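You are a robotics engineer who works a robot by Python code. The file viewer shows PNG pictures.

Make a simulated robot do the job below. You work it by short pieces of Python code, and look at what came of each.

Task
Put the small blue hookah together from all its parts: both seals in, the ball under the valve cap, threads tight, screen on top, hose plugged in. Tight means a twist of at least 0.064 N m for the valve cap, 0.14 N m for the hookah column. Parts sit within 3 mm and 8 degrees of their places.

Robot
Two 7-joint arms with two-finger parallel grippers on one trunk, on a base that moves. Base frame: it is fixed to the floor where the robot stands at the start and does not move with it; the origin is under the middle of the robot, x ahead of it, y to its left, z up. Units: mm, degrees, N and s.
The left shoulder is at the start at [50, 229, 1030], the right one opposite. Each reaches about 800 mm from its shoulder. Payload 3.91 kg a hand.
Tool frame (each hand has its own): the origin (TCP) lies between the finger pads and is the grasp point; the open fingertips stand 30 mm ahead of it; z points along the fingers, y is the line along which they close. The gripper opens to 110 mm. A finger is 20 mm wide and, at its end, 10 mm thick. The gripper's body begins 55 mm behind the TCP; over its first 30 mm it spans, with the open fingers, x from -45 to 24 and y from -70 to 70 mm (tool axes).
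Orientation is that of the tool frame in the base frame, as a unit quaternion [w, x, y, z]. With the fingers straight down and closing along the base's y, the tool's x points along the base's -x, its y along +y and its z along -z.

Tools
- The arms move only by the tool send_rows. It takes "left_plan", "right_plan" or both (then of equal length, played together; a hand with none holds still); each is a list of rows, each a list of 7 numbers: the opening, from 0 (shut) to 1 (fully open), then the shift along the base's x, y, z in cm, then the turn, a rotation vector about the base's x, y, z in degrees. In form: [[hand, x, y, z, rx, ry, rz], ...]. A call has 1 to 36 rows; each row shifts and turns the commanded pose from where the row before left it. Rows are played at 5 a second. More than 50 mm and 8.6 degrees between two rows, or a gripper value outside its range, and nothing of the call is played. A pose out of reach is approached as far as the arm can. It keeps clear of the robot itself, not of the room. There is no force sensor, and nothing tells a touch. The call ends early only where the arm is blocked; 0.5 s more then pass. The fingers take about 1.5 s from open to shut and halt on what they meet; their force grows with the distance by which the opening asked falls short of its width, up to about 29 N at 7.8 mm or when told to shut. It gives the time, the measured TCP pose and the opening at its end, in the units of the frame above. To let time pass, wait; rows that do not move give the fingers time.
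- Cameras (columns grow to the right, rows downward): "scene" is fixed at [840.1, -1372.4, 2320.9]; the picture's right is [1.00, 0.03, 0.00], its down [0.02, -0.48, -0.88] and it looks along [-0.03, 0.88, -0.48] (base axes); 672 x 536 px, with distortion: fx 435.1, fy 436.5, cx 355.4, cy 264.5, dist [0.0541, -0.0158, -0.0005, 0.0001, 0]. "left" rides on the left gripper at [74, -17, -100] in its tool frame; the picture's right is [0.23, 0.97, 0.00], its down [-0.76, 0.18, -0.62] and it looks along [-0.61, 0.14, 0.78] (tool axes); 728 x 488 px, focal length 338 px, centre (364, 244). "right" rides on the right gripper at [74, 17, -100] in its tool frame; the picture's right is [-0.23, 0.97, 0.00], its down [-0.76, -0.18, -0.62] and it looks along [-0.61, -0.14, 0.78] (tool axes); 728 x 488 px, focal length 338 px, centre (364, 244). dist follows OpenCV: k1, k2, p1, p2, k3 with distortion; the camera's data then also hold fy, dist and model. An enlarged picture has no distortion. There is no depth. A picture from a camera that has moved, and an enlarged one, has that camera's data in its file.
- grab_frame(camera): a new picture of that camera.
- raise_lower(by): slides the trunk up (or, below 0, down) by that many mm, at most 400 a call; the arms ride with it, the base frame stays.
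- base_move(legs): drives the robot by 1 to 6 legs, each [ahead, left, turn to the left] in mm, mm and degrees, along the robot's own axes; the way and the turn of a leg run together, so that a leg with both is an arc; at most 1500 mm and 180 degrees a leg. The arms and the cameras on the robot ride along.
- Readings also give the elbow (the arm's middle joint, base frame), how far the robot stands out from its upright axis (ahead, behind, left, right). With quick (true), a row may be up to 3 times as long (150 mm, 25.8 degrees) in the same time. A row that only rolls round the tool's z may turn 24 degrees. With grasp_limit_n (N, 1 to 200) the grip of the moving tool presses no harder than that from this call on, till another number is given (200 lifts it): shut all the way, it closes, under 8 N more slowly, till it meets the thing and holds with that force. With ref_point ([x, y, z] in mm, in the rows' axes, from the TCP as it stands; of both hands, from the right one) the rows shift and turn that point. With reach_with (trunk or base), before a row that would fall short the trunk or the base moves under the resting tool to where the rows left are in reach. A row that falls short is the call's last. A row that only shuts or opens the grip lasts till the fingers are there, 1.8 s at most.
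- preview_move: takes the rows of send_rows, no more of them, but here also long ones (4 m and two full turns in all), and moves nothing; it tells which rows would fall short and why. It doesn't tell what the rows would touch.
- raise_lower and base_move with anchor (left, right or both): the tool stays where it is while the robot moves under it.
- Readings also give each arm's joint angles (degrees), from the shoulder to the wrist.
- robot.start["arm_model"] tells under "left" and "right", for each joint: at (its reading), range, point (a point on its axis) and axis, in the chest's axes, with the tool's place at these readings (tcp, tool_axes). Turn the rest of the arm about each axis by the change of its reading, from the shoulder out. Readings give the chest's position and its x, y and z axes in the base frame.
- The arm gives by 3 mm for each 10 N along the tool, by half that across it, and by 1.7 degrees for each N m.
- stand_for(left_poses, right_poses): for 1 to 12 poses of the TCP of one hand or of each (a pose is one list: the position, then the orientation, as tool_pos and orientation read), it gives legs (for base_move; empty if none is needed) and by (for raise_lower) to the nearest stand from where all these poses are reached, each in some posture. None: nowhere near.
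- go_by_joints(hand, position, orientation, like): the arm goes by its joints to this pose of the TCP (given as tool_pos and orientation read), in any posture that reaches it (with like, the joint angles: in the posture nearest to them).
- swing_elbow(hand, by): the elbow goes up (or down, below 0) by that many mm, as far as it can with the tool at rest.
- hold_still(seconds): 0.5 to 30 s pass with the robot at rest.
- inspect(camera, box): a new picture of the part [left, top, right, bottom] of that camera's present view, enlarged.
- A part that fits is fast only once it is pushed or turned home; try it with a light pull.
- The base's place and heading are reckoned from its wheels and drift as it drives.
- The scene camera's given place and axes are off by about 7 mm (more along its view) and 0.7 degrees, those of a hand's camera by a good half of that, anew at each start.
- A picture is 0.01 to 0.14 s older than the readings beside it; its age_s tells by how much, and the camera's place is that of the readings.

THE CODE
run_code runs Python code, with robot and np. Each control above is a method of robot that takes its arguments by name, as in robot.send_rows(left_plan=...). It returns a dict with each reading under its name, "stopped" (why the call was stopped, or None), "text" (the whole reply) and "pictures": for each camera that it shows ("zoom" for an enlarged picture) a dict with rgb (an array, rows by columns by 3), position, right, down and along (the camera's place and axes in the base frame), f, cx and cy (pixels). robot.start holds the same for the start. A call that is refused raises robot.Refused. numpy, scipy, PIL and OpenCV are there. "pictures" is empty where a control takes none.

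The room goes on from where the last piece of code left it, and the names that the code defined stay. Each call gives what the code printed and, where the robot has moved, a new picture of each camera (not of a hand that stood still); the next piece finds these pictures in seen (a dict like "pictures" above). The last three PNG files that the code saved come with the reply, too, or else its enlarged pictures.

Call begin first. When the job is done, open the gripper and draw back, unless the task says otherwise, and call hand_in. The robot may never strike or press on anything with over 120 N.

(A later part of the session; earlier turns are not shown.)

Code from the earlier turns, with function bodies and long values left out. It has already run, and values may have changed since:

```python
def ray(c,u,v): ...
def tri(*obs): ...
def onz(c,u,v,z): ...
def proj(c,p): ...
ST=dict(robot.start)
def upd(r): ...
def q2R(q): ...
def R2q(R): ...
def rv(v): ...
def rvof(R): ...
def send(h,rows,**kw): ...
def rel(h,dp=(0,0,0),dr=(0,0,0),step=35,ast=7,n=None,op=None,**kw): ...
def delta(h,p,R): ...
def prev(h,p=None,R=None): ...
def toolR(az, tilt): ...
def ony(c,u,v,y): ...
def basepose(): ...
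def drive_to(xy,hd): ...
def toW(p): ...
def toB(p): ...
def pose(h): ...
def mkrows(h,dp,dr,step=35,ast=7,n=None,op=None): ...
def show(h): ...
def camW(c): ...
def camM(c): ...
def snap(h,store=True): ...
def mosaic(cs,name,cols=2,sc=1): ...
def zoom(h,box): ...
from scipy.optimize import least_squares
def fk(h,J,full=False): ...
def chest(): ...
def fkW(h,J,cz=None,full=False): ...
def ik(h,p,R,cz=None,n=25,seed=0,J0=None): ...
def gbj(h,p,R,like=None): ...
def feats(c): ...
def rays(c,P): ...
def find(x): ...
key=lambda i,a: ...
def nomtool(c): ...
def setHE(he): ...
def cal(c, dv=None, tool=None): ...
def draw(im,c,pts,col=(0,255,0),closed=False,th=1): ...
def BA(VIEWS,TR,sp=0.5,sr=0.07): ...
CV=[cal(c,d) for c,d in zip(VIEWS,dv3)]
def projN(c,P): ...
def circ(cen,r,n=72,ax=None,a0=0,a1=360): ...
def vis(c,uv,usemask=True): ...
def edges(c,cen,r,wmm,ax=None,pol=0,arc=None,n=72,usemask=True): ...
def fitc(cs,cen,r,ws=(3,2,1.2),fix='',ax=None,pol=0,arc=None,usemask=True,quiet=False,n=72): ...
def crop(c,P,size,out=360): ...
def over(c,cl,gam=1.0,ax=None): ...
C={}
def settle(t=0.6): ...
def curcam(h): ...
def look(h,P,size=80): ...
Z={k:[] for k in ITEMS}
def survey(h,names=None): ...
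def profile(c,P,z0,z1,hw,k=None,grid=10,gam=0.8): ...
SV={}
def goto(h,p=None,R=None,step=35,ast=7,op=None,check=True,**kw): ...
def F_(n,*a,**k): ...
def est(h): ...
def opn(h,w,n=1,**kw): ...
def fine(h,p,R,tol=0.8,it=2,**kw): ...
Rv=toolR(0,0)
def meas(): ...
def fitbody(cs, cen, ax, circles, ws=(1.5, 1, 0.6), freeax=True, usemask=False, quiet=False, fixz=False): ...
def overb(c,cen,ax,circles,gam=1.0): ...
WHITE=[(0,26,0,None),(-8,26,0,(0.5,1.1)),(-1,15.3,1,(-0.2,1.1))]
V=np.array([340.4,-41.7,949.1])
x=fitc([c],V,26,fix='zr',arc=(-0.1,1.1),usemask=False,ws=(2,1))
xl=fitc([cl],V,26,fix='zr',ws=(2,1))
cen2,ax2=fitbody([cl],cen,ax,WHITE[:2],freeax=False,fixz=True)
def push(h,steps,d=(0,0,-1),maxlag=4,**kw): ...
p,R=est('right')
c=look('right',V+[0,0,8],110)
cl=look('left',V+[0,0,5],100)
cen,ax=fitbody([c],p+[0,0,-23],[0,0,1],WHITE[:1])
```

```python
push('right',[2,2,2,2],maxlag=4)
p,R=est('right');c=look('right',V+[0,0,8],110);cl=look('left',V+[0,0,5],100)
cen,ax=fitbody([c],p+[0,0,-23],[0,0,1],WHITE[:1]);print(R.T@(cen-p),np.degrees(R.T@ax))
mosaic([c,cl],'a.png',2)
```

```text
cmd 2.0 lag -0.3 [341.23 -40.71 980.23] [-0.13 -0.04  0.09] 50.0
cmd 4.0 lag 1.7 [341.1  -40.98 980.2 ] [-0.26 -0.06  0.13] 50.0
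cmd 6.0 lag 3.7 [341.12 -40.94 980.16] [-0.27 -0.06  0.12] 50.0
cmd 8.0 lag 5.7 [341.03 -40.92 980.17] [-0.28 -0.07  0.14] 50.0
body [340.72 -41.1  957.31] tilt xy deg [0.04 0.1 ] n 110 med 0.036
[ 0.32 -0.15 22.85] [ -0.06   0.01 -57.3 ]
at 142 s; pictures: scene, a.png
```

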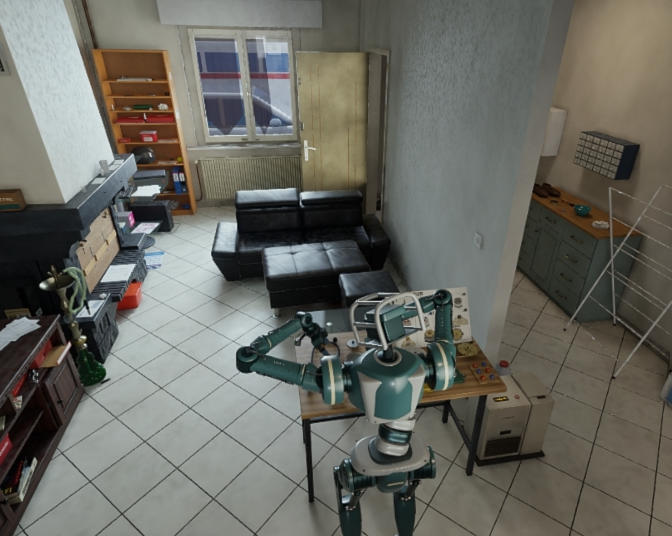

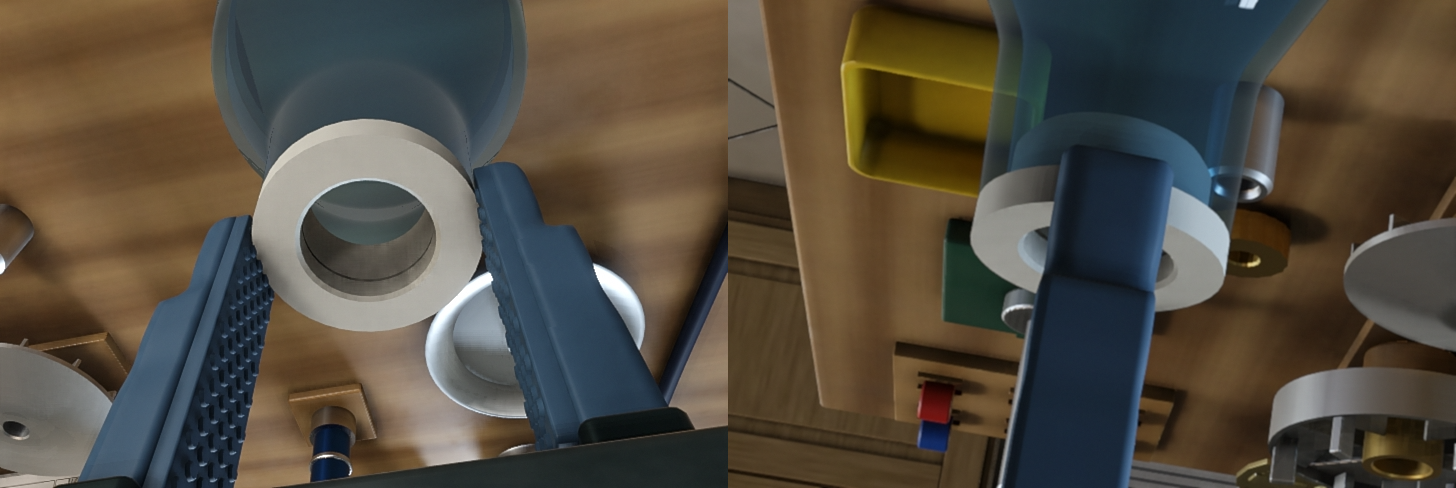

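```python
rel('right',(0,0,6),step=3);print(est('right')[0])
opn('right',75);rel('right',(0,0,70),step=20);settle();show('right')
c=look('right',V+[0,0,8],90);cen,ax=fitbody([c],V+[0,0,8],[0,0,1],WHITE[:1])
hv=Z['hub']
F_('hub_top',hv,[691.2,-101.5,956],41.3,ws=(1.5,1));F_('brass_o',hv,[704.3,-129.5,964],9,ws=(1.5,1));F_('black_o',hv,[679.5,-73.2,975],10,ws=(1.5,1))
H0=np.array([691.3,-101.5,947.5])
def ikq(h,p,R,cz):
    s=ik(h,np.array(p,float),R,cz,n=1,J0=ST[h+'_joint angles'])
    return (round(s[0][0]),s[0][1].round().tolist(),s[0][2].round().tolist()) if s else None
for cz in(1150,1100):
  for az,t in[(10,25),(10,35),(20,35),(10,45)]:
    R=toolR(az,t)
    print(cz,az,t,ikq('right',H0-12*R[:,2],R,cz),ikq('right',H0-12*R[:,2]+[0,0,160],R,cz))
for n,P in[('cap',[296,182,835]),('ball',[266,133,835])]:
  for az,t in[(0,0),(45,0),(80,0)]: print(n,az,ikq('right',P,toolR(az,t),1150),ikq('right',P,toolR(az,t),1080))
```

```text
[341.13 -40.93 980.18]
right [ 340.61  -40.48 1049.9 ] z [0.0, 0.003, -1.0] y [-0.004, 1.0, 0.003] w 74.9 J [120.7, 23.1, -103.9, 115.4, -64.6, 77.6, -94.1] elb [ 303. -337. 1293.] chest z 1149.2
body [340.3  -41.31 957.81] tilt xy deg [0.16 0.03] n 120 med 0.025
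hub_top fit [ 691.72 -101.78  955.87   41.59] n 161 views 3 med 0.25
brass_o fit [ 702.23 -128.79  965.15    7.92] n 115 views 2 med 0.35
black_o fit [678.93 -73.81 975.67   9.89] n 139 views 2 med 0.16
1150 10 25 (22, [90.0, 13.0, -95.0, 50.0, -99.0, 64.0, -150.0], [356.0, -280.0, 1150.0]) (14, [105.0, 8.0, -92.0, 40.0, -90.0, 78.0, -158.0], [348.0, -256.0, 1229.0])
1150 10 35 (35, [91.0, 19.0, -99.0, 63.0, -108.0, 54.0, -137.0], [349.0, -313.0, 1152.0]) (26, [105.0, 17.0, -94.0, 58.0, -97.0, 68.0, -146.0], [341.0, -302.0, 1227.0])
1150 20 35 (20, [90.0, 21.0, -98.0, 63.0, -102.0, 51.0, -152.0], [346.0, -323.0, 1147.0]) (13, [103.0, 19.0, -91.0, 57.0, -93.0, 67.0, -159.0], [341.0, -312.0, 1219.0])
1150 10 45 (41, [91.0, 23.0, -103.0, 72.0, -123.0, 47.0, -123.0], [342.0, -334.0, 1149.0]) (37, [105.0, 23.0, -97.0, 70.0, -106.0, 59.0, -135.0], [333.0, -332.0, 1225.0])
1100 10 25 (21, [95.0, 13.0, -94.0, 49.0, -96.0, 68.0, -151.0], [355.0, -279.0, 1125.0]) (8, [109.0, 3.0, -91.0, 29.0, -88.0, 83.0, -164.0], [343.0, -228.0, 1201.0])
1100 10 35 (32, [95.0, 19.0, -98.0, 64.0, -105.0, 59.0, -140.0], [347.0, -315.0, 1126.0]) (21, [109.0, 14.0, -92.0, 52.0, -93.0, 72.0, -151.0], [338.0, -288.0, 1200.0])
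1100 20 35 (18, [94.0, 21.0, -95.0, 63.0, -99.0, 56.0, -154.0], [344.0, -325.0, 1120.0]) (9, [107.0, 16.0, -89.0, 51.0, -90.0, 72.0, -163.0], [338.0, -297.0, 1191.0])
1100 10 45 (46, [96.0, 24.0, -101.0, 74.0, -117.0, 51.0, -126.0], [340.0, -338.0, 1125.0]) (32, [109.0, 21.0, -95.0, 66.0, -102.0, 63.0, -140.0], [330.0, -323.0, 1196.0])
cap 0 (5, [74.0, -18.0, -100.0, 79.0, -104.0, 83.0, -81.0], [325.0, -114.0, 1069.0]) (4, [88.0, -19.0, -98.0, 83.0, -91.0, 82.0, -78.0], [336.0, -113.0, 1066.0])
cap 45 (5, [75.0, -18.0, -101.0, 79.0, -103.0, 82.0, -125.0], [326.0, -113.0, 1072.0]) (4, [88.0, -19.0, -98.0, 83.0, -91.0, 82.0, -123.0], [336.0, -113.0, 1066.0])
cap 80 (4, [77.0, -19.0, -102.0, 79.0, -101.0, 80.0, -160.0], [327.0, -112.0, 1080.0]) (4, [88.0, -19.0, -98.0, 83.0, -91.0, 82.0, -158.0], [336.0, -113.0, 1067.0])
ball 0 (12, [77.0, -11.0, -103.0, 95.0, -104.0, 81.0, -72.0], [341.0, -154.0, 1076.0]) (12, [90.0, -11.0, -100.0, 99.0, -91.0, 80.0, -70.0], [349.0, -151.0, 1079.0])
ball 45 (12, [77.0, -11.0, -104.0, 95.0, -103.0, 80.0, -116.0], [341.0, -153.0, 1080.0]) (12, [91.0, -11.0, -100.0, 99.0, -91.0, 80.0, -115.0], [349.0, -151.0, 1079.0])
ball 80 (12, [79.0, -11.0, -105.0, 95.0, -102.0, 78.0, -151.0], [343.0, -150.0, 1090.0]) (12, [91.0, -11.0, -100.0, 99.0, -91.0, 80.0, -150.0], [349.0, -151.0, 1080.0])
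at 145 s; pictures: scene, right, 321_zoom.png
```

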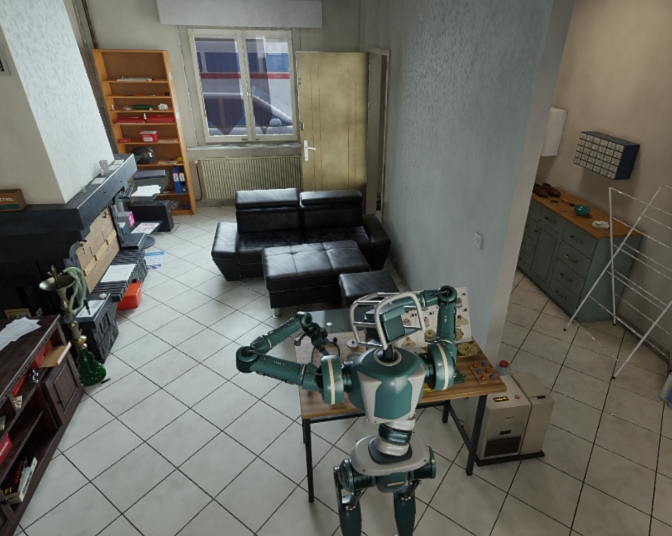

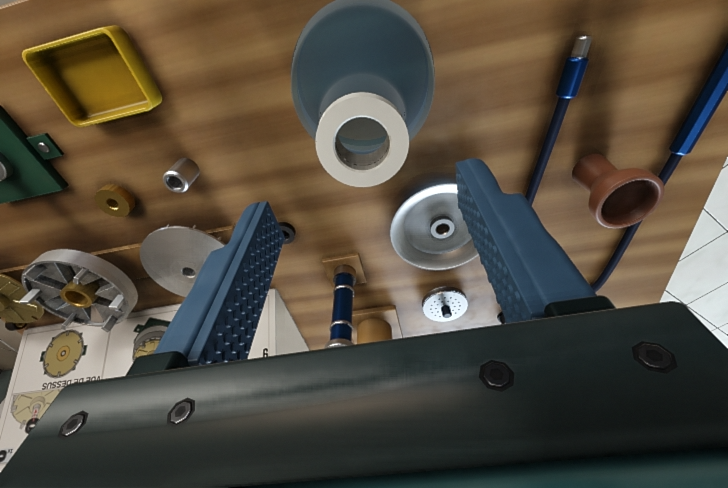

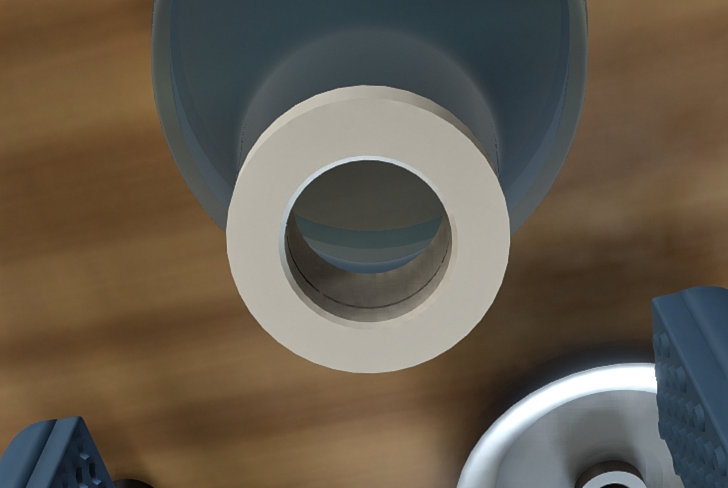

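```python
print('poster bottom',tri((CV[6],283,159),(CV[0],345,211),(CV[4],314,160)))
print('poster top',tri((CV[6],291,351),(SV['vase'] if False else cal(dict(camW(seen['right']),hand='right',tool=pose('right'))),0,0)) if False else '')
o,d=ray(CV[6],291,351)
for z in(1000,1020,1040,1060,1080): print(onz(CV[6],291,351,z) if abs(d[2])>0.05 else o+d*(z-600))
print(o,d)
Rh=toolR(-10,28);H0=np.array([691.5,-101.7,947.6]);Ph=H0-8*Rh[:,2]
print(ikq('right',Ph,Rh,1150),ikq('right',Ph+[0,0,160],Rh,1150),ikq('right',[340,-42,1130],Rh,1150),ikq('right',[340,-42,975],Rh,1150))
```

```text
poster bottom (array([ 574.63, -221.74,  807.59]), [3.2, 2.6, 2.06])
poster top 
[ 897.5  -262.31 1000.  ]
[ 844.29 -249.29 1020.  ]
[ 791.08 -236.26 1040.  ]
[ 737.86 -223.24 1060.  ]
[ 684.65 -210.21 1080.  ]
[ 236.64 -100.56 1248.38] [ 0.91 -0.22 -0.34]
(32, [91.0, 9.0, -99.0, 50.0, -107.0, 67.0, -124.0], [358.0, -262.0, 1152.0]) (29, [106.0, 6.0, -96.0, 41.0, -96.0, 79.0, -134.0], [348.0, -242.0, 1232.0]) (20, [133.0, 21.0, -96.0, 124.0, -78.0, 86.0, -70.0], [269.0, -322.0, 1350.0]) (13, [114.0, 14.0, -110.0, 131.0, -105.0, 81.0, -52.0], [331.0, -288.0, 1268.0])
at 145 s; pictures: none, as the robot has not moved
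```

```python
goto('right',[450,-70,1100],toolR(-5,14),op=1.0)
goto('right',Ph+[-10,0,110],Rh);goto('right',Ph-45*Rh[:,2],Rh,step=20);settle();show('right')
HUB=[(0,41.5,0,None),(-16.5,42.7,0,(0.3,1.1))]
c=look('right',H0+[0,0,10],120);Z['hub'].append(c)
x=fitc([c],C['hub_top'][:3],41.5,fix='zr',ws=(1.5,1));xb=fitc([c],C['black_o'][:3],10,fix='zr',ws=(1.5,1));print(c['T'][0],rvof(c['T'][1]@Rh.T))
mosaic([over(c,[x,xb])],'a.png',1)
```

```text
right [666.16 -98.11 994.4 ] z [0.469, -0.082, -0.879] y [0.178, 0.984, 0.003] w 110.1 J [104.2, 10.5, -116.4, 59.3, -90.8, 62.2, -117.8] elb [ 353. -271. 1216.] chest z 1150.3
fit [ 691.23 -101.62  955.87   41.5 ] n 68 views 1 med 0.14
fit [678.02 -73.47 975.67  10.  ] n 70 views 1 med 0.05
[666.64 -97.72 994.65] [ 0.09 -0.44 -0.27]
at 150 s; pictures: scene, right, a.png
```

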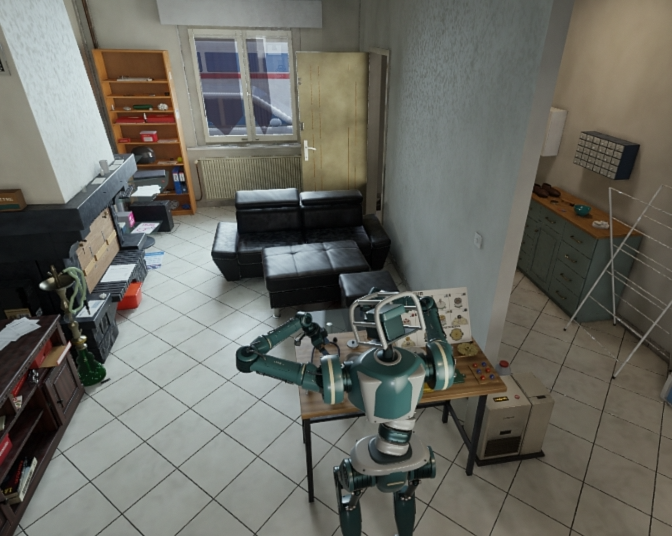

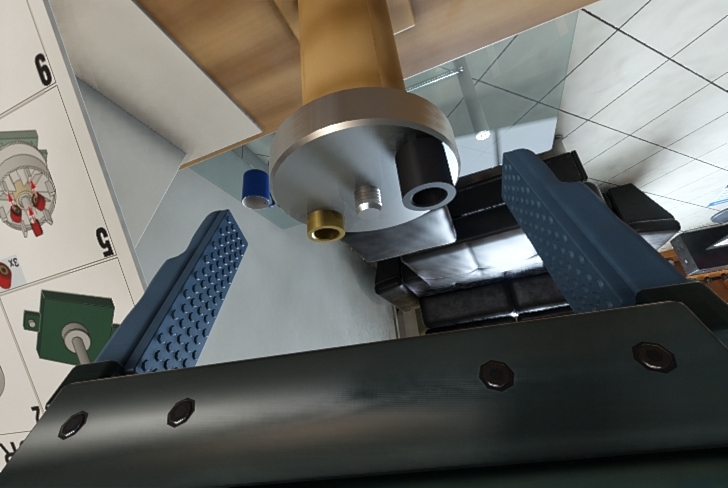

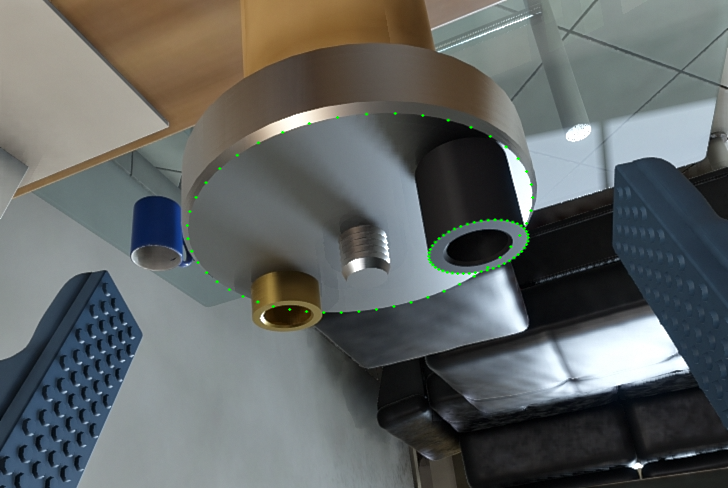

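```python
p,R=est('right');rel('right',Ph+[-0.3,0,0]-p,(0,0.3,0.2),step=10);settle();p,R=est('right');print(p-Ph,rvof(R@Rh.T))
c=look('right',H0+[0,0,10],130);x=fitc([c],C['hub_top'][:3],41.5,fix='zr',ws=(1.5,1));d=x[:3]-[0,0,8.3]-p;print(R.T@d)
rel('right',R[:,1]*(d@R[:,1]))
opn('right',90);opn('right',0);show('right')
sb=look('left',[691,-101,880],220)
rel('right',(0,0,15),step=4);settle();show('right')
sa=look('left',[691,-101,880],220)
mosaic([sb,sa],'a.png',2)
```

```text
[-1.27  1.34 -0.05] [ 0.05  0.15 -0.17]
fit [ 690.71 -101.24  955.87   41.5 ] n 50 views 1 med 0.08
[-0.58 -0.77  8.27]
right [ 687.03 -100.07  953.7 ] z [0.46, -0.081, -0.884] y [0.176, 0.984, 0.001] w 84.4 J [98.0, 7.2, -116.3, 49.6, -90.8, 59.3, -122.6] elb [ 358. -248. 1184.] chest z 1150.3
right [ 689.24 -101.18  968.5 ] z [0.464, -0.081, -0.882] y [0.178, 0.984, 0.003] w 83.8 J [99.1, 7.1, -115.6, 49.1, -90.1, 60.5, -123.7] elb [ 357. -251. 1190.] chest z 1150.4
at 156 s; pictures: scene, right, a.png
```

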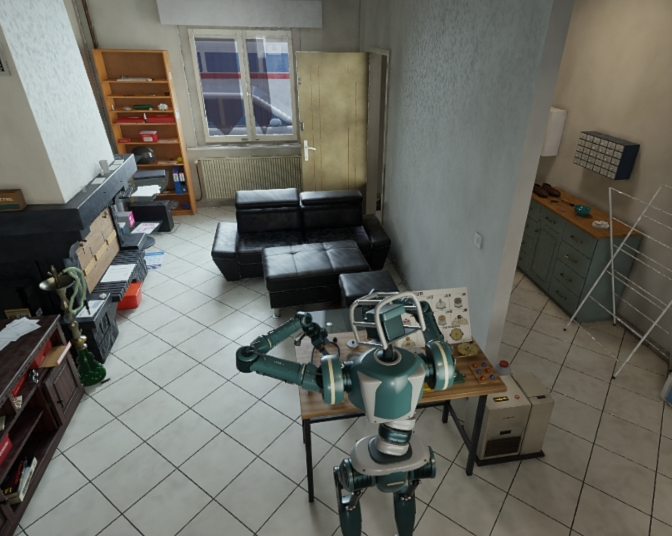

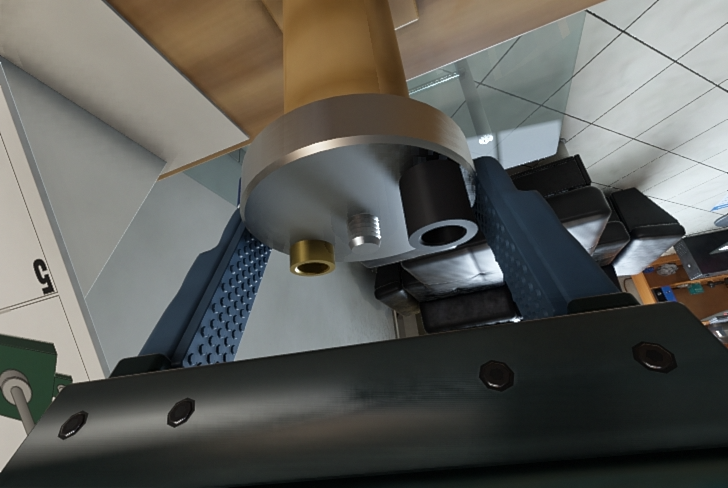

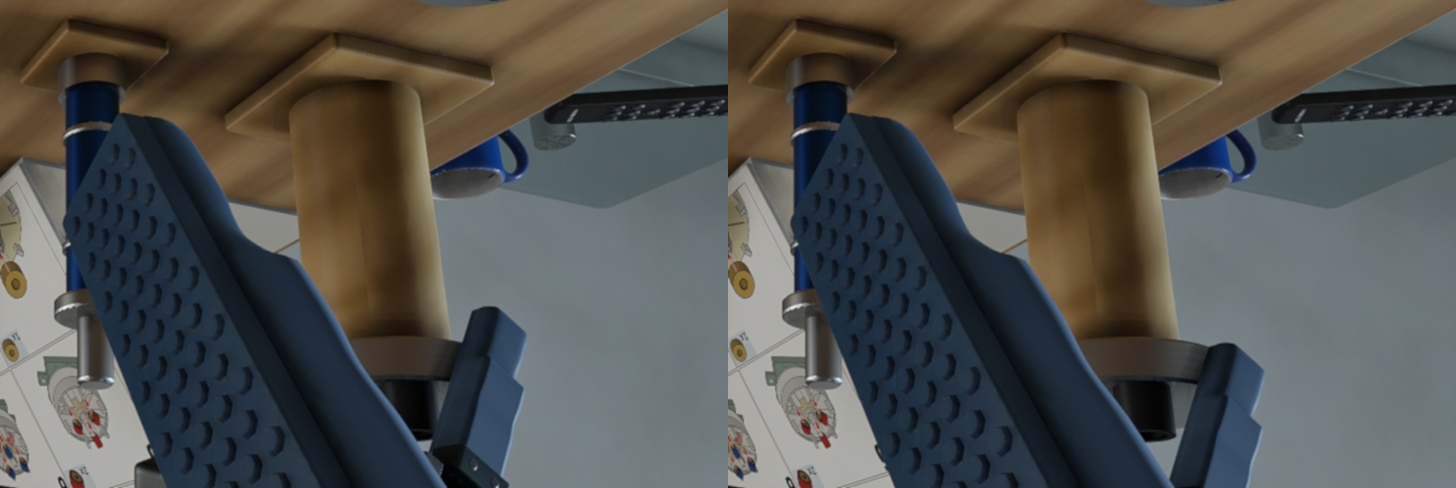

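```python
p,R=est('right');c=look('right',H0+[0,0,10],130)
HUB=[(0,41.5,0,None),(-16.5,42.8,0,(0.3,1.1))]
cen,ax=fitbody([c],[691,-101.5,958],[0,0,1],HUB,ws=(3,2,1,0.6),usemask=True);print(p,R.T@(cen-8.3*ax-p))
mosaic([overb(c,cen,ax,HUB),look('left',[691,-101,945],100)],'a.png',2)
print(robot.hold_still(seconds=1)['text'])
```

```text
body [ 693.11 -101.44  955.16] tilt xy deg [ 0.13 -0.02] n 144 med 0.079
[ 688.8  -100.67  968.92] [ 6.52 -0.06 21.52]
t: 156.8
left_tool_pos: [665.8, 180.1, 1057.0]
left_orientation: [0.26, -0.104, 0.96, 0.031]
left_grip_width: 110.1
left_joint angles: [119.9, 70.9, -108.7, 125.4, 122.0, -68.3, -40.3]
left_elbow: [395.2, -82.5, 1203.3]
right_tool_pos: [877.6, 573.8, 968.5]
right_orientation: [-0.167, 0.699, -0.673, -0.176]
right_grip_width: 83.8
right_joint angles: [99.1, 7.1, -115.6, 49.1, -90.1, 60.5, -123.7]
right_elbow: [1096.2, 281.7, 1190.4]
trunk travel left (down, up): [-370.0, 133.0]
robot x, y, heading: [927.9, -120.8, 102.5]
stands out: [722.0, 295.0, 582.0, 324.0]
chest position: [931.5, -122.6, 1150.3]
chest axes: [[-0.2185, 0.9758, 0.0002], [-0.9758, -0.2185, 0.0001], [0.0001, -0.0001, 1.0]]
at 157 s; pictures: scene, a.png
```

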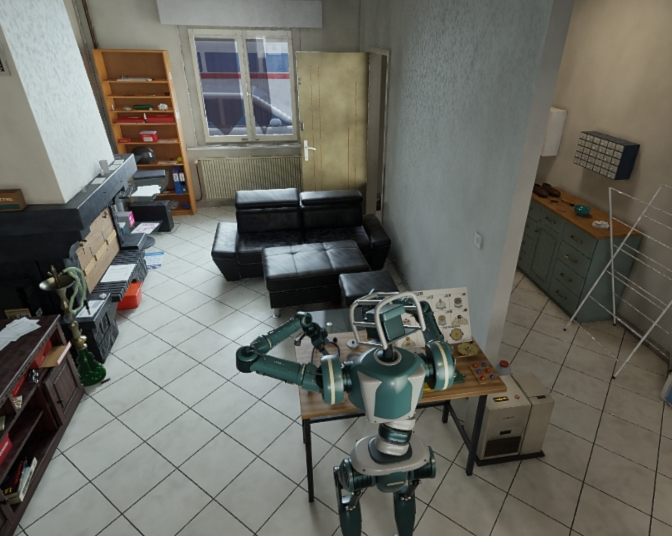

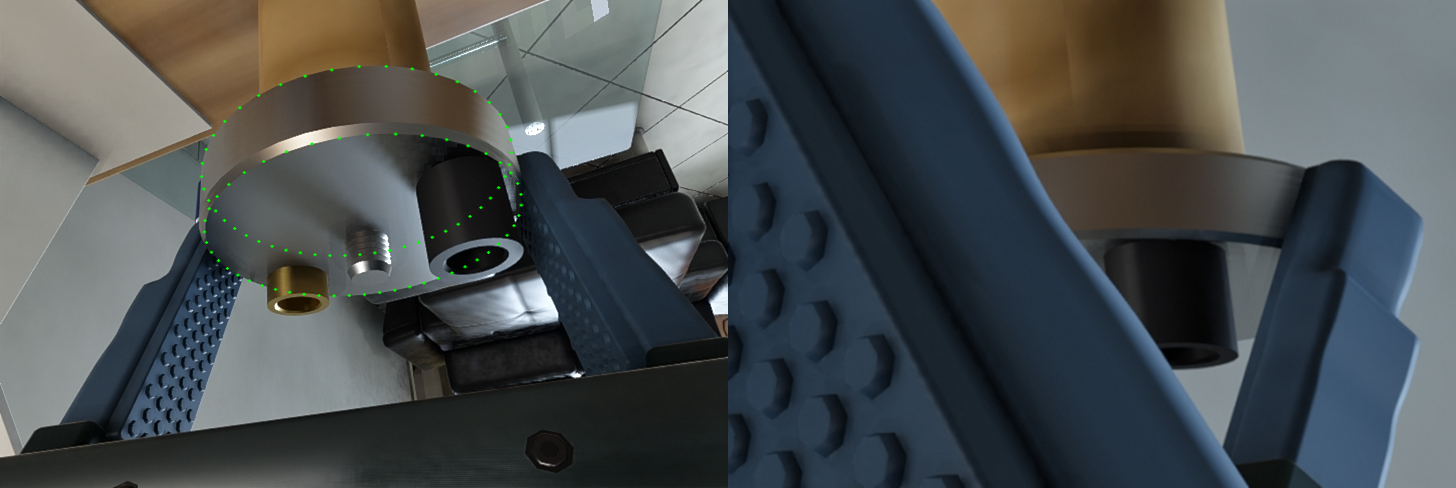

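```python
opn('right',100);settle()
def hubm(guess):
    p,R=est('right');c=look('right',np.array(guess)+[0,0,2],130)
    cen,ax=fitbody([c],guess,[0,0,1],HUB,ws=(3,2,1,0.6),usemask=True,quiet=True)
    print('tcp',p,'rot',rvof(R@Rh.T),'hub',cen,np.degrees(ax[:2]),'in tool',R.T@(cen-8.3*ax-p),'w',ST['right_grip_width']);return c,cen,ax,p,R
c,cen,ax,p,R=hubm([692,-101.5,955.5])
rel('right',cen-[0,0,8.3]-6*R[:,2]-p,step=6);settle()
c,cen,ax,p,R=hubm(cen)
r=opn('right',0);print(r['t'],ST['right_grip_width']);settle(1.0)
c0,cen,ax,p,R=hubm(cen)
for k in range(3):
    rel('right',(0,0,2));settle()
    c,cen,ax,p,R=hubm(cen+[0,0,1])
mosaic([c0,overb(c,cen,ax,HUB)],'a.png',2)
```

```text
tcp [ 688.37 -101.08  968.4 ] rot [ 0.21  0.01 -0.21] hub [ 692.64 -101.79  955.69] [ 0.17 -0.16] in tool [ 6.05  0.   20.57] w 100.0
tcp [ 689.46 -100.3   953.09] rot [ 0.19  0.02 -0.25] hub [ 693.01 -101.17  955.26] [ 0.12 -0.16] in tool [-0.33 -0.22  7.11] w 100.0
160.6 84.1
tcp [ 689.56 -100.31  953.18] rot [ 0.29 -0.   -0.23] hub [ 692.99 -100.95  955.22] [ 0.2  -0.17] in tool [-0.12 -0.04  7.15] w 84.1
tcp [ 689.97 -101.11  953.74] rot [ 0.25  0.06 -0.3 ] hub [ 693.42 -101.77  955.76] [ 0.19 -0.18] in tool [-0.14 -0.04  7.18] w 84.1
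tcp [ 690.25 -100.56  956.25] rot [ 0.22  0.05 -0.24] hub [ 693.72 -101.2   958.26] [ 0.23 -0.15] in tool [-0.14 -0.02  7.19] w 84.1
tcp [ 690.5  -100.97  958.02] rot [ 0.28  0.07 -0.31] hub [ 693.97 -101.62  960.03] [ 0.23 -0.17] in tool [-0.15 -0.03  7.19] w 84.1
at 165 s; pictures: scene, right, a.png
```

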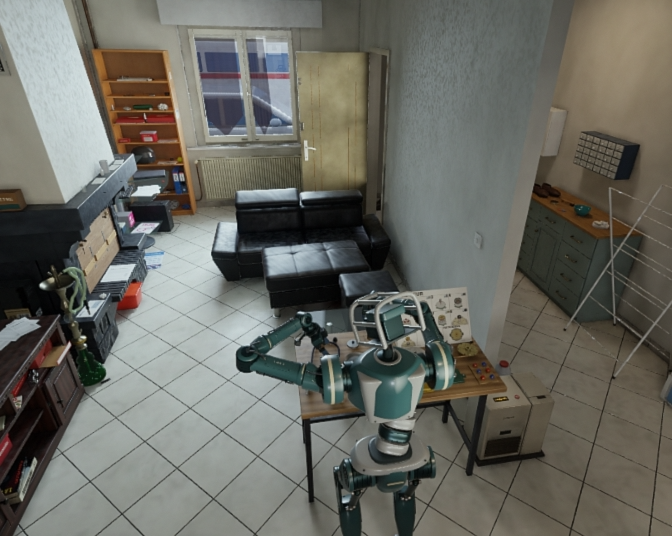

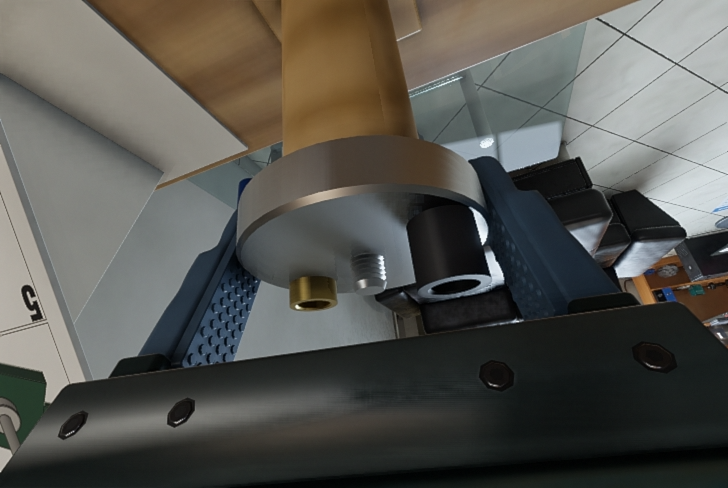

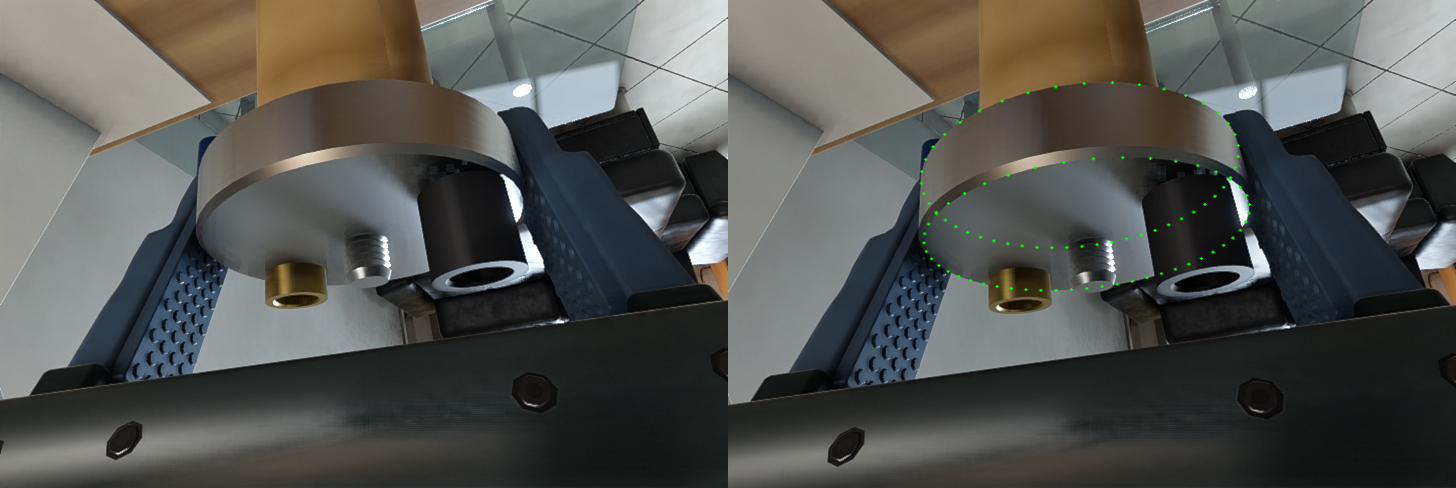

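```python
def hubt():
    p,R=est('right');return hubm(p+R@np.array([-0.15,0,7.2])+[0,0,8.3])
for dz in(6,10,15,20):
    rel('right',(691.8-cen[0],-101.6-cen[1],dz),step=3);settle()
    c,cen,ax,p,R=hubt()
    if abs((R.T@(cen-8.3*ax-p))[2]-7.2)>1.5: break
mosaic([overb(c,cen,ax,HUB),look('left',[691,-101,900],240)],'a.png',2)
```

```text
tcp [ 688.6  -101.29  964.98] rot [ 0.27  0.05 -0.29] hub [ 692.07 -101.94  967.02] [ 0.19 -0.19] in tool [-0.17 -0.02  7.17] w 84.1
tcp [ 687.58 -100.88  974.27] rot [ 0.26  0.02 -0.3 ] hub [ 690.99 -101.52  976.31] [ 0.21 -0.17] in tool [-0.11 -0.04  7.14] w 84.1
tcp [ 687.99 -100.71  989.3 ] rot [ 0.23 -0.01 -0.29] hub [ 691.42 -101.38  991.32] [ 0.15 -0.18] in tool [-0.12 -0.04  7.17] w 84.1
tcp [ 688.89 -101.14 1010.78] rot [ 0.24  0.07 -0.2 ] hub [ 692.34 -101.77 1012.82] [ 0.21 -0.18] in tool [-0.13 -0.02  7.15] w 84.1
at 173 s; pictures: scene, right, a.png
```

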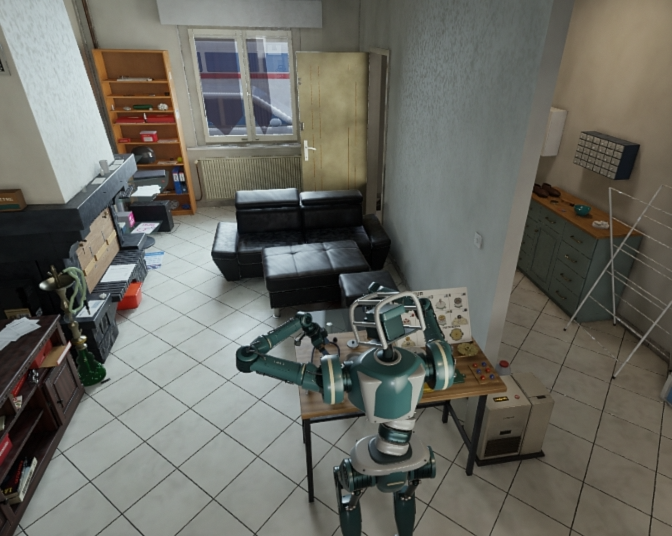

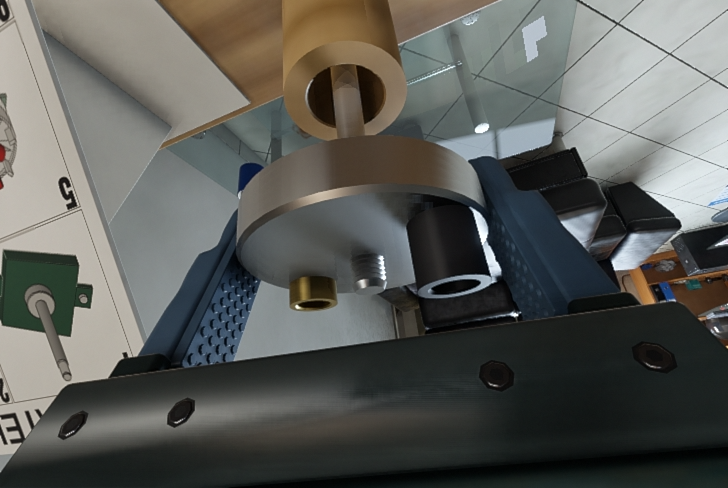

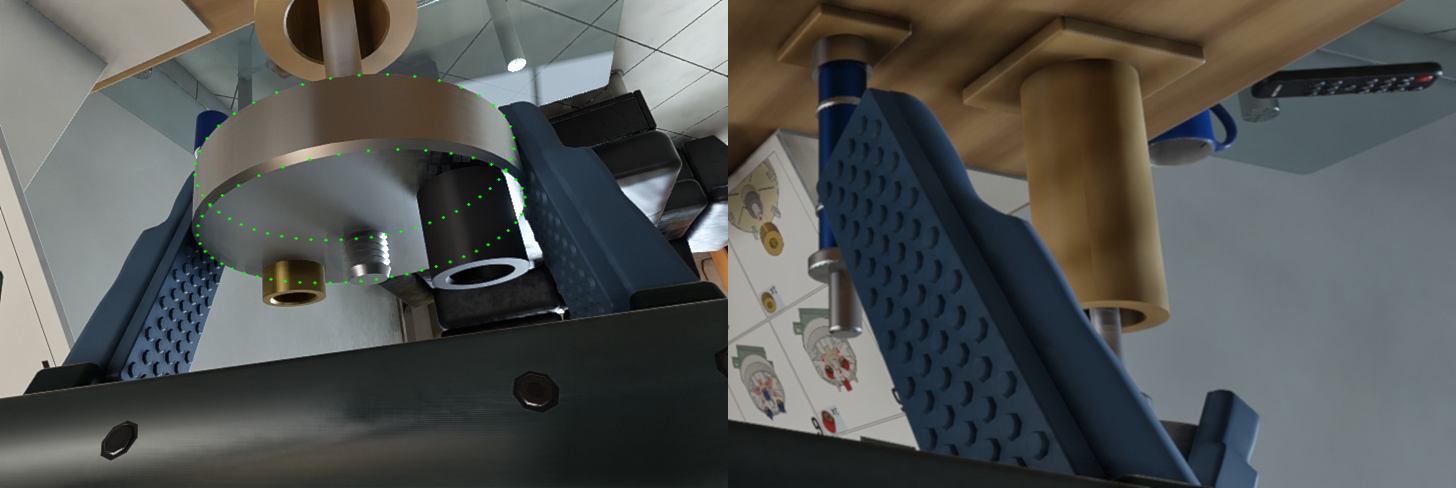

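```python
goto('right',pose('right')[0]+[-0.5,0,108],None,step=10);settle()
c,cen,ax,p,R=hubt();show('right')
goto('left',[400,190,1100],toolR(-55,42));settle();show('left')
cl=look('left',cen-[0,0,80],260)
mosaic([profile(cl,cen,920,1150,60,k=4)],'a.png',1)
```

```text
tcp [ 688.49 -100.52 1118.23] rot [ 0.22  0.02 -0.23] hub [ 691.99 -101.13 1120.25] [ 0.14 -0.16] in tool [-0.18  0.02  7.2 ] w 84.1
right [ 688.34 -100.16 1118.5 ] z [0.461, -0.081, -0.884] y [0.178, 0.984, 0.003] w 84.1 J [110.2, 4.4, -108.5, 40.1, -83.9, 74.9, -134.3] elb [ 342. -236. 1252.] chest z 1150.3
left [ 398.63  188.9  1102.  ] z [0.382, -0.548, -0.744] y [0.816, 0.577, -0.006] w 110.1 J [125.9, 74.7, -109.2, 128.8, 108.2, -54.5, -1.4] elb [ 129.  522. 1203.] chest z 1150.7
at 179 s; pictures: scene, right, left, a.png
```

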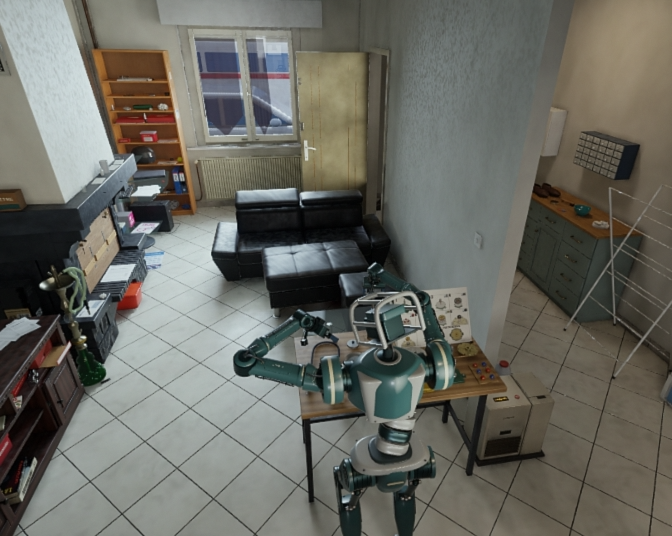

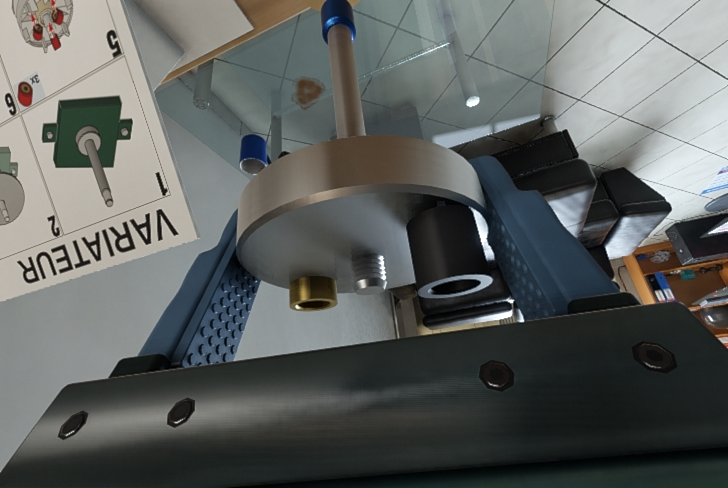

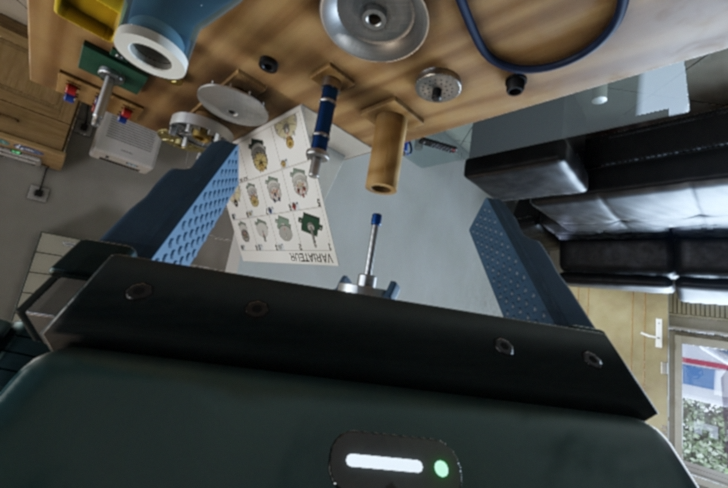

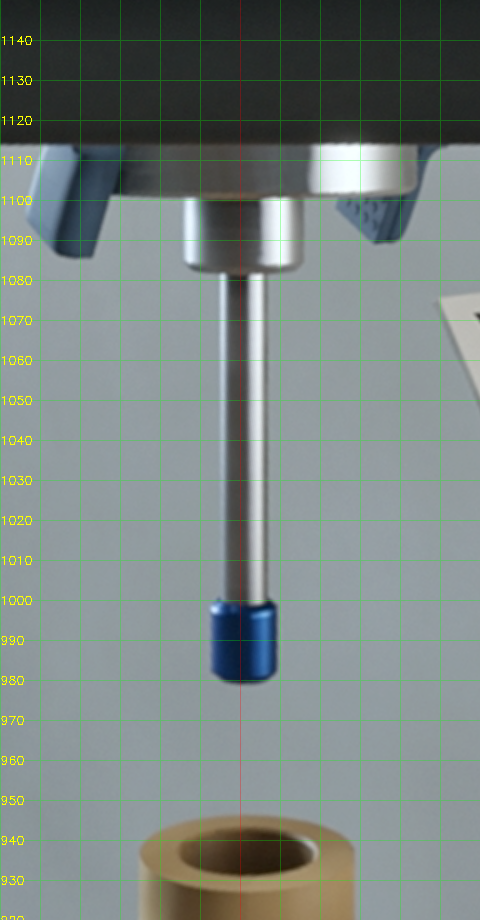

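```python
goto('left',[350,200,1040],toolR(-90,40));settle()
off=cen-p
rel('right',(0,0,12),step=10)
goto('right',np.array([V[0],V[1],1130])-off,Rh,step=20);settle();show('right')
c,cen,ax,p,R=hubt()
rel('right',(V[0]-cen[0],V[1]-cen[1],1108-cen[2]),step=8);settle()
c,cen,ax,p,R=hubt()
S=V+[0,0,8.2]
cl=look('left',S+[0,0,15],90);xl=fitc([cl],S,26,fix='zr',pol=0,ws=(2,1))
mosaic([profile(cl,xl[:3],940,1000,35,k=8)],'a.png',1)
```

```text
right [ 336.78  -42.5  1130.1 ] z [0.465, -0.074, -0.882] y [0.169, 0.986, 0.007] w 84.1 J [138.4, 20.4, -100.7, 124.4, -74.8, 81.0, -70.7] elb [ 250. -319. 1367.] chest z 1149.2
tcp [ 336.53  -42.27 1129.43] rot [ 0.32 -0.18  0.25] hub [ 340.14  -42.87 1131.4 ] [-0.02 -0.22] in tool [-0.24  0.01  7.3 ] w 84.1
tcp [ 337.46  -40.5  1105.82] rot [ 0.35 -0.12  0.28] hub [ 341.07  -41.11 1107.79] [ 0.03 -0.21] in tool [-0.24  0.    7.3 ] w 84.1
fit [340.59 -43.15 957.3   26.  ] n 70 views 1 med 0.08
at 188 s; pictures: scene, right, left, a.png
```

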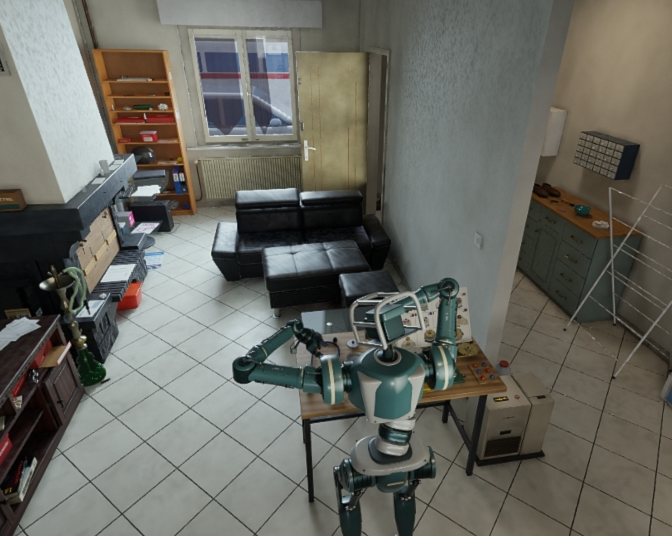

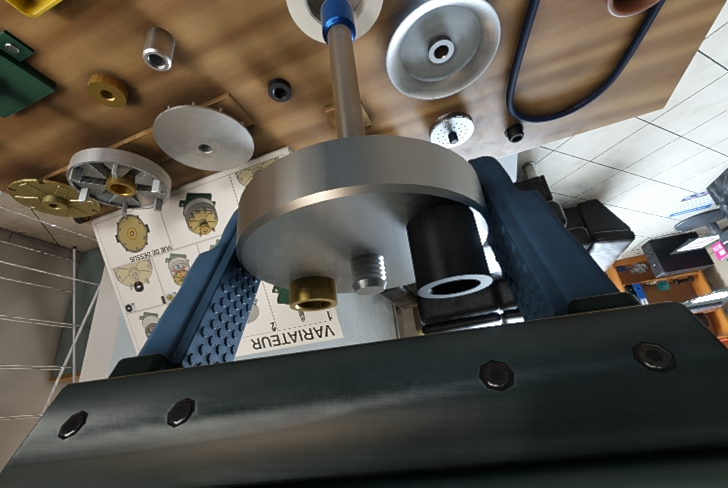

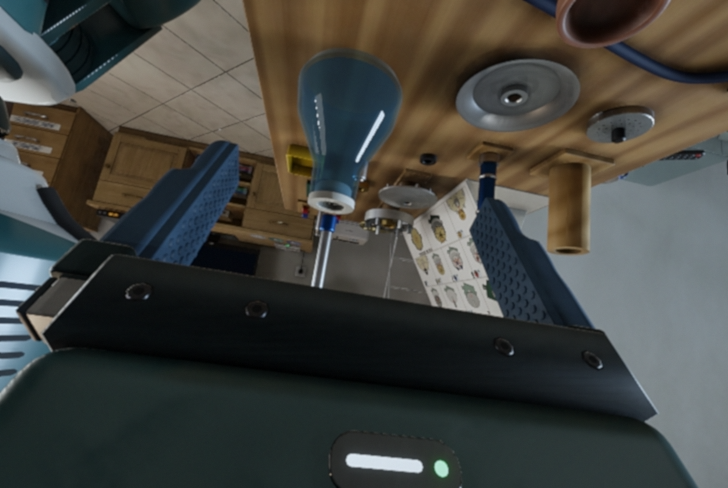

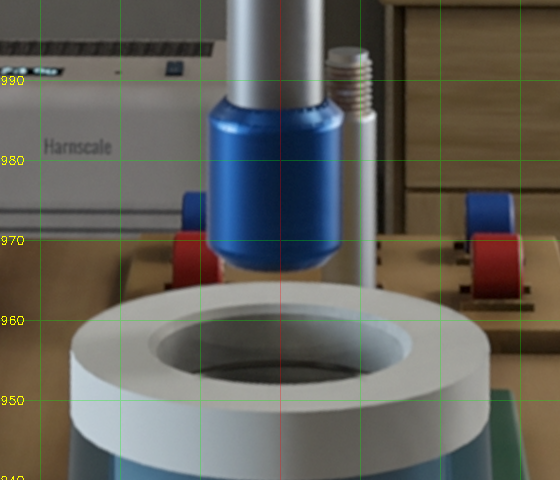

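```python
goto('right',pose('right')[0]+[-0.6,-0.3,-60],None,step=10);settle();c,cen,ax,p,R=hubt()
rel('right',(V[0]-cen[0],-41.4-cen[1],1004-cen[2]),step=8);settle();c,cen,ax,p,R=hubt()
cl=look('left',S+[0,0,15],90);xl=fitc([cl],S,26,fix='zr',pol=0,ws=(2,1))
cr=look('right',S+[0,0,0],110);xr=fitc([cr],S,26,fix='zr',arc=(0,1.1),ws=(2,1))
mosaic([profile(cl,xl[:3],940,1000,35,k=8),over(cr,[xr])],'a.png',2)
```

```text
tcp [ 335.44  -41.35 1044.74] rot [ 0.34 -0.14  0.26] hub [ 339.02  -41.98 1046.75] [-0.02 -0.19] in tool [-0.24 -0.02  7.26] w 84.1
tcp [ 335.79  -40.84 1002.11] rot [ 0.36 -0.11  0.28] hub [ 339.35  -41.46 1004.1 ] [ 0.09 -0.21] in tool [-0.2  -0.03  7.26] w 84.1
fit [340.58 -43.21 957.3   26.  ] n 57 views 1 med 0.05
fit [340.63 -41.17 957.3   26.  ] n 31 views 1 med 0.05
at 193 s; pictures: scene, right, a.png
```

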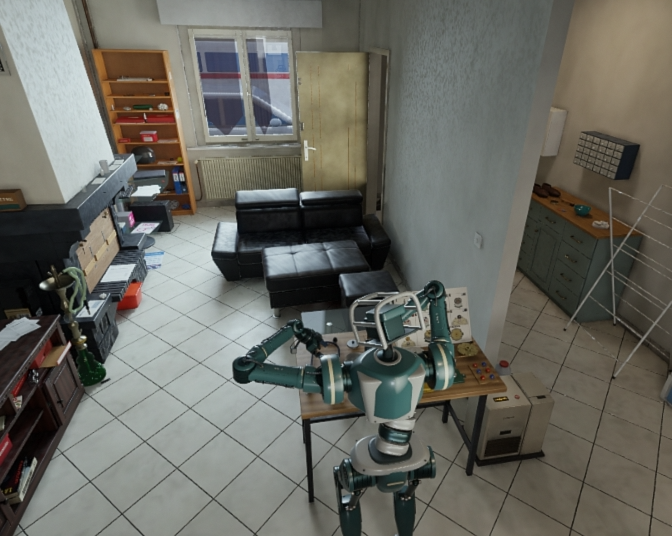

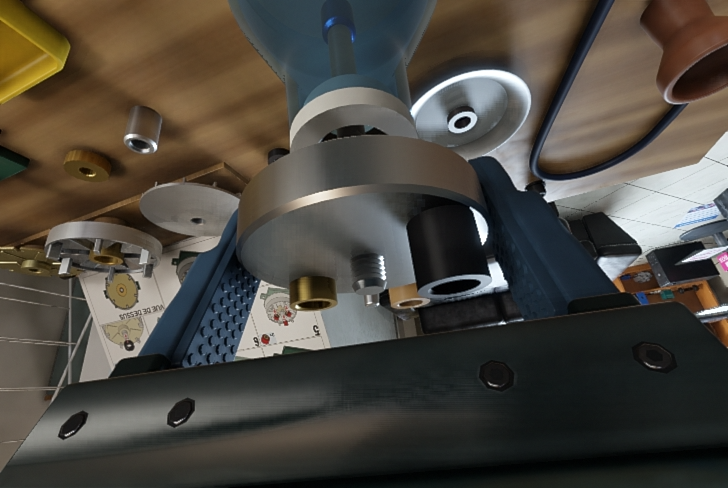

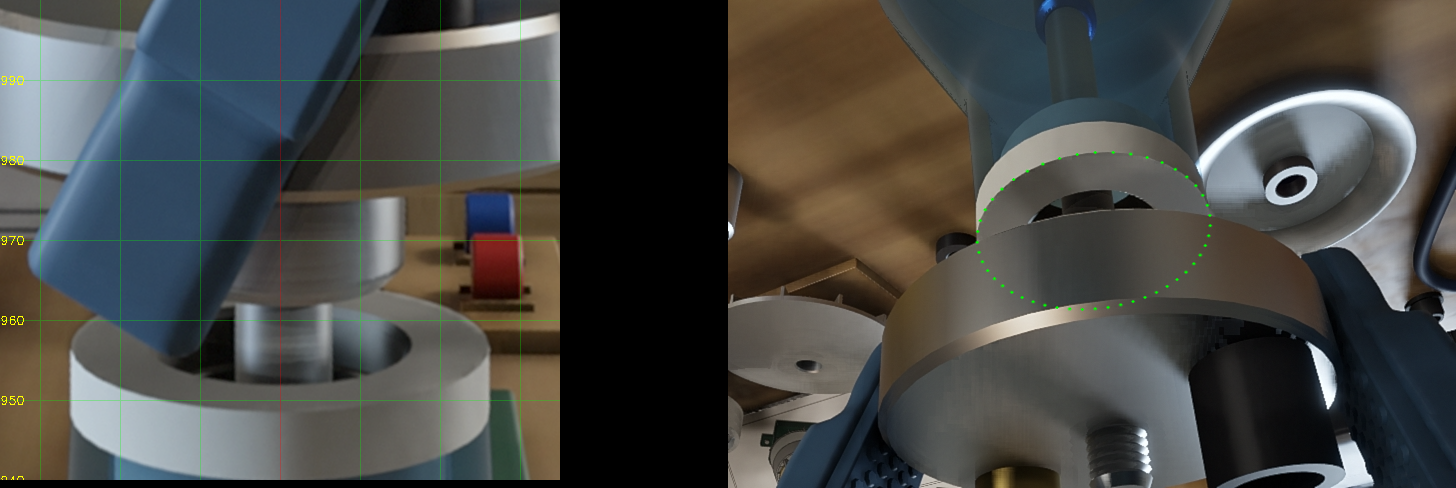

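```python
rel('right',(0.7,0.2,-5),step=3);settle()
push('right',[3,3,3,3,3,3,3,2,2,2,2],maxlag=6)
c,cen,ax,p,R=hubt()
cl=look('left',S+[0,0,5],90)
mosaic([profile(cl,xl[:3],930,1000,50,k=7),c],'a.png',2)
```

```text
cmd 3.0 lag -1.3 [338.83 -42.1  993.25] [-0.08  0.08 -0.03] 84.1
cmd 6.0 lag -0.4 [337.38 -42.06 991.11] [-0.11  0.03 -0.  ] 84.1
cmd 9.0 lag 2.0 [337.24 -40.88 990.51] [-0.03 -0.11 -0.03] 84.1
cmd 12.0 lag 0.7 [337.28 -41.28 986.23] [0.05 0.16 0.04] 84.1
cmd 15.0 lag 0.0 [337.76 -41.34 982.53] [-0.12  0.12 -0.05] 84.1
cmd 18.0 lag 1.0 [337.34 -41.07 980.53] [-0.12  0.17  0.03] 84.1
cmd 21.0 lag 1.6 [336.77 -41.45 978.12] [-0.01 -0.02  0.06] 84.1
cmd 23.0 lag 0.3 [337.09 -40.78 974.79] [-0.13  0.05 -0.1 ] 84.1
cmd 25.0 lag 1.0 [337.07 -40.83 973.48] [-0.08  0.05 -0.07] 84.1
cmd 27.0 lag 3.1 [336.87 -40.51 973.57] [-0.05 -0.01 -0.03] 84.1
cmd 29.0 lag 4.9 [336.81 -40.53 973.43] [-0.05 -0.02 -0.06] 84.1
tcp [336.81 -40.53 973.43] rot [ 0.32 -0.18  0.21] hub [340.35 -41.18 975.43] [ 0.02 -0.23] in tool [-0.2  -0.04  7.25] w 84.1
at 199 s; pictures: scene, right, a.png
```

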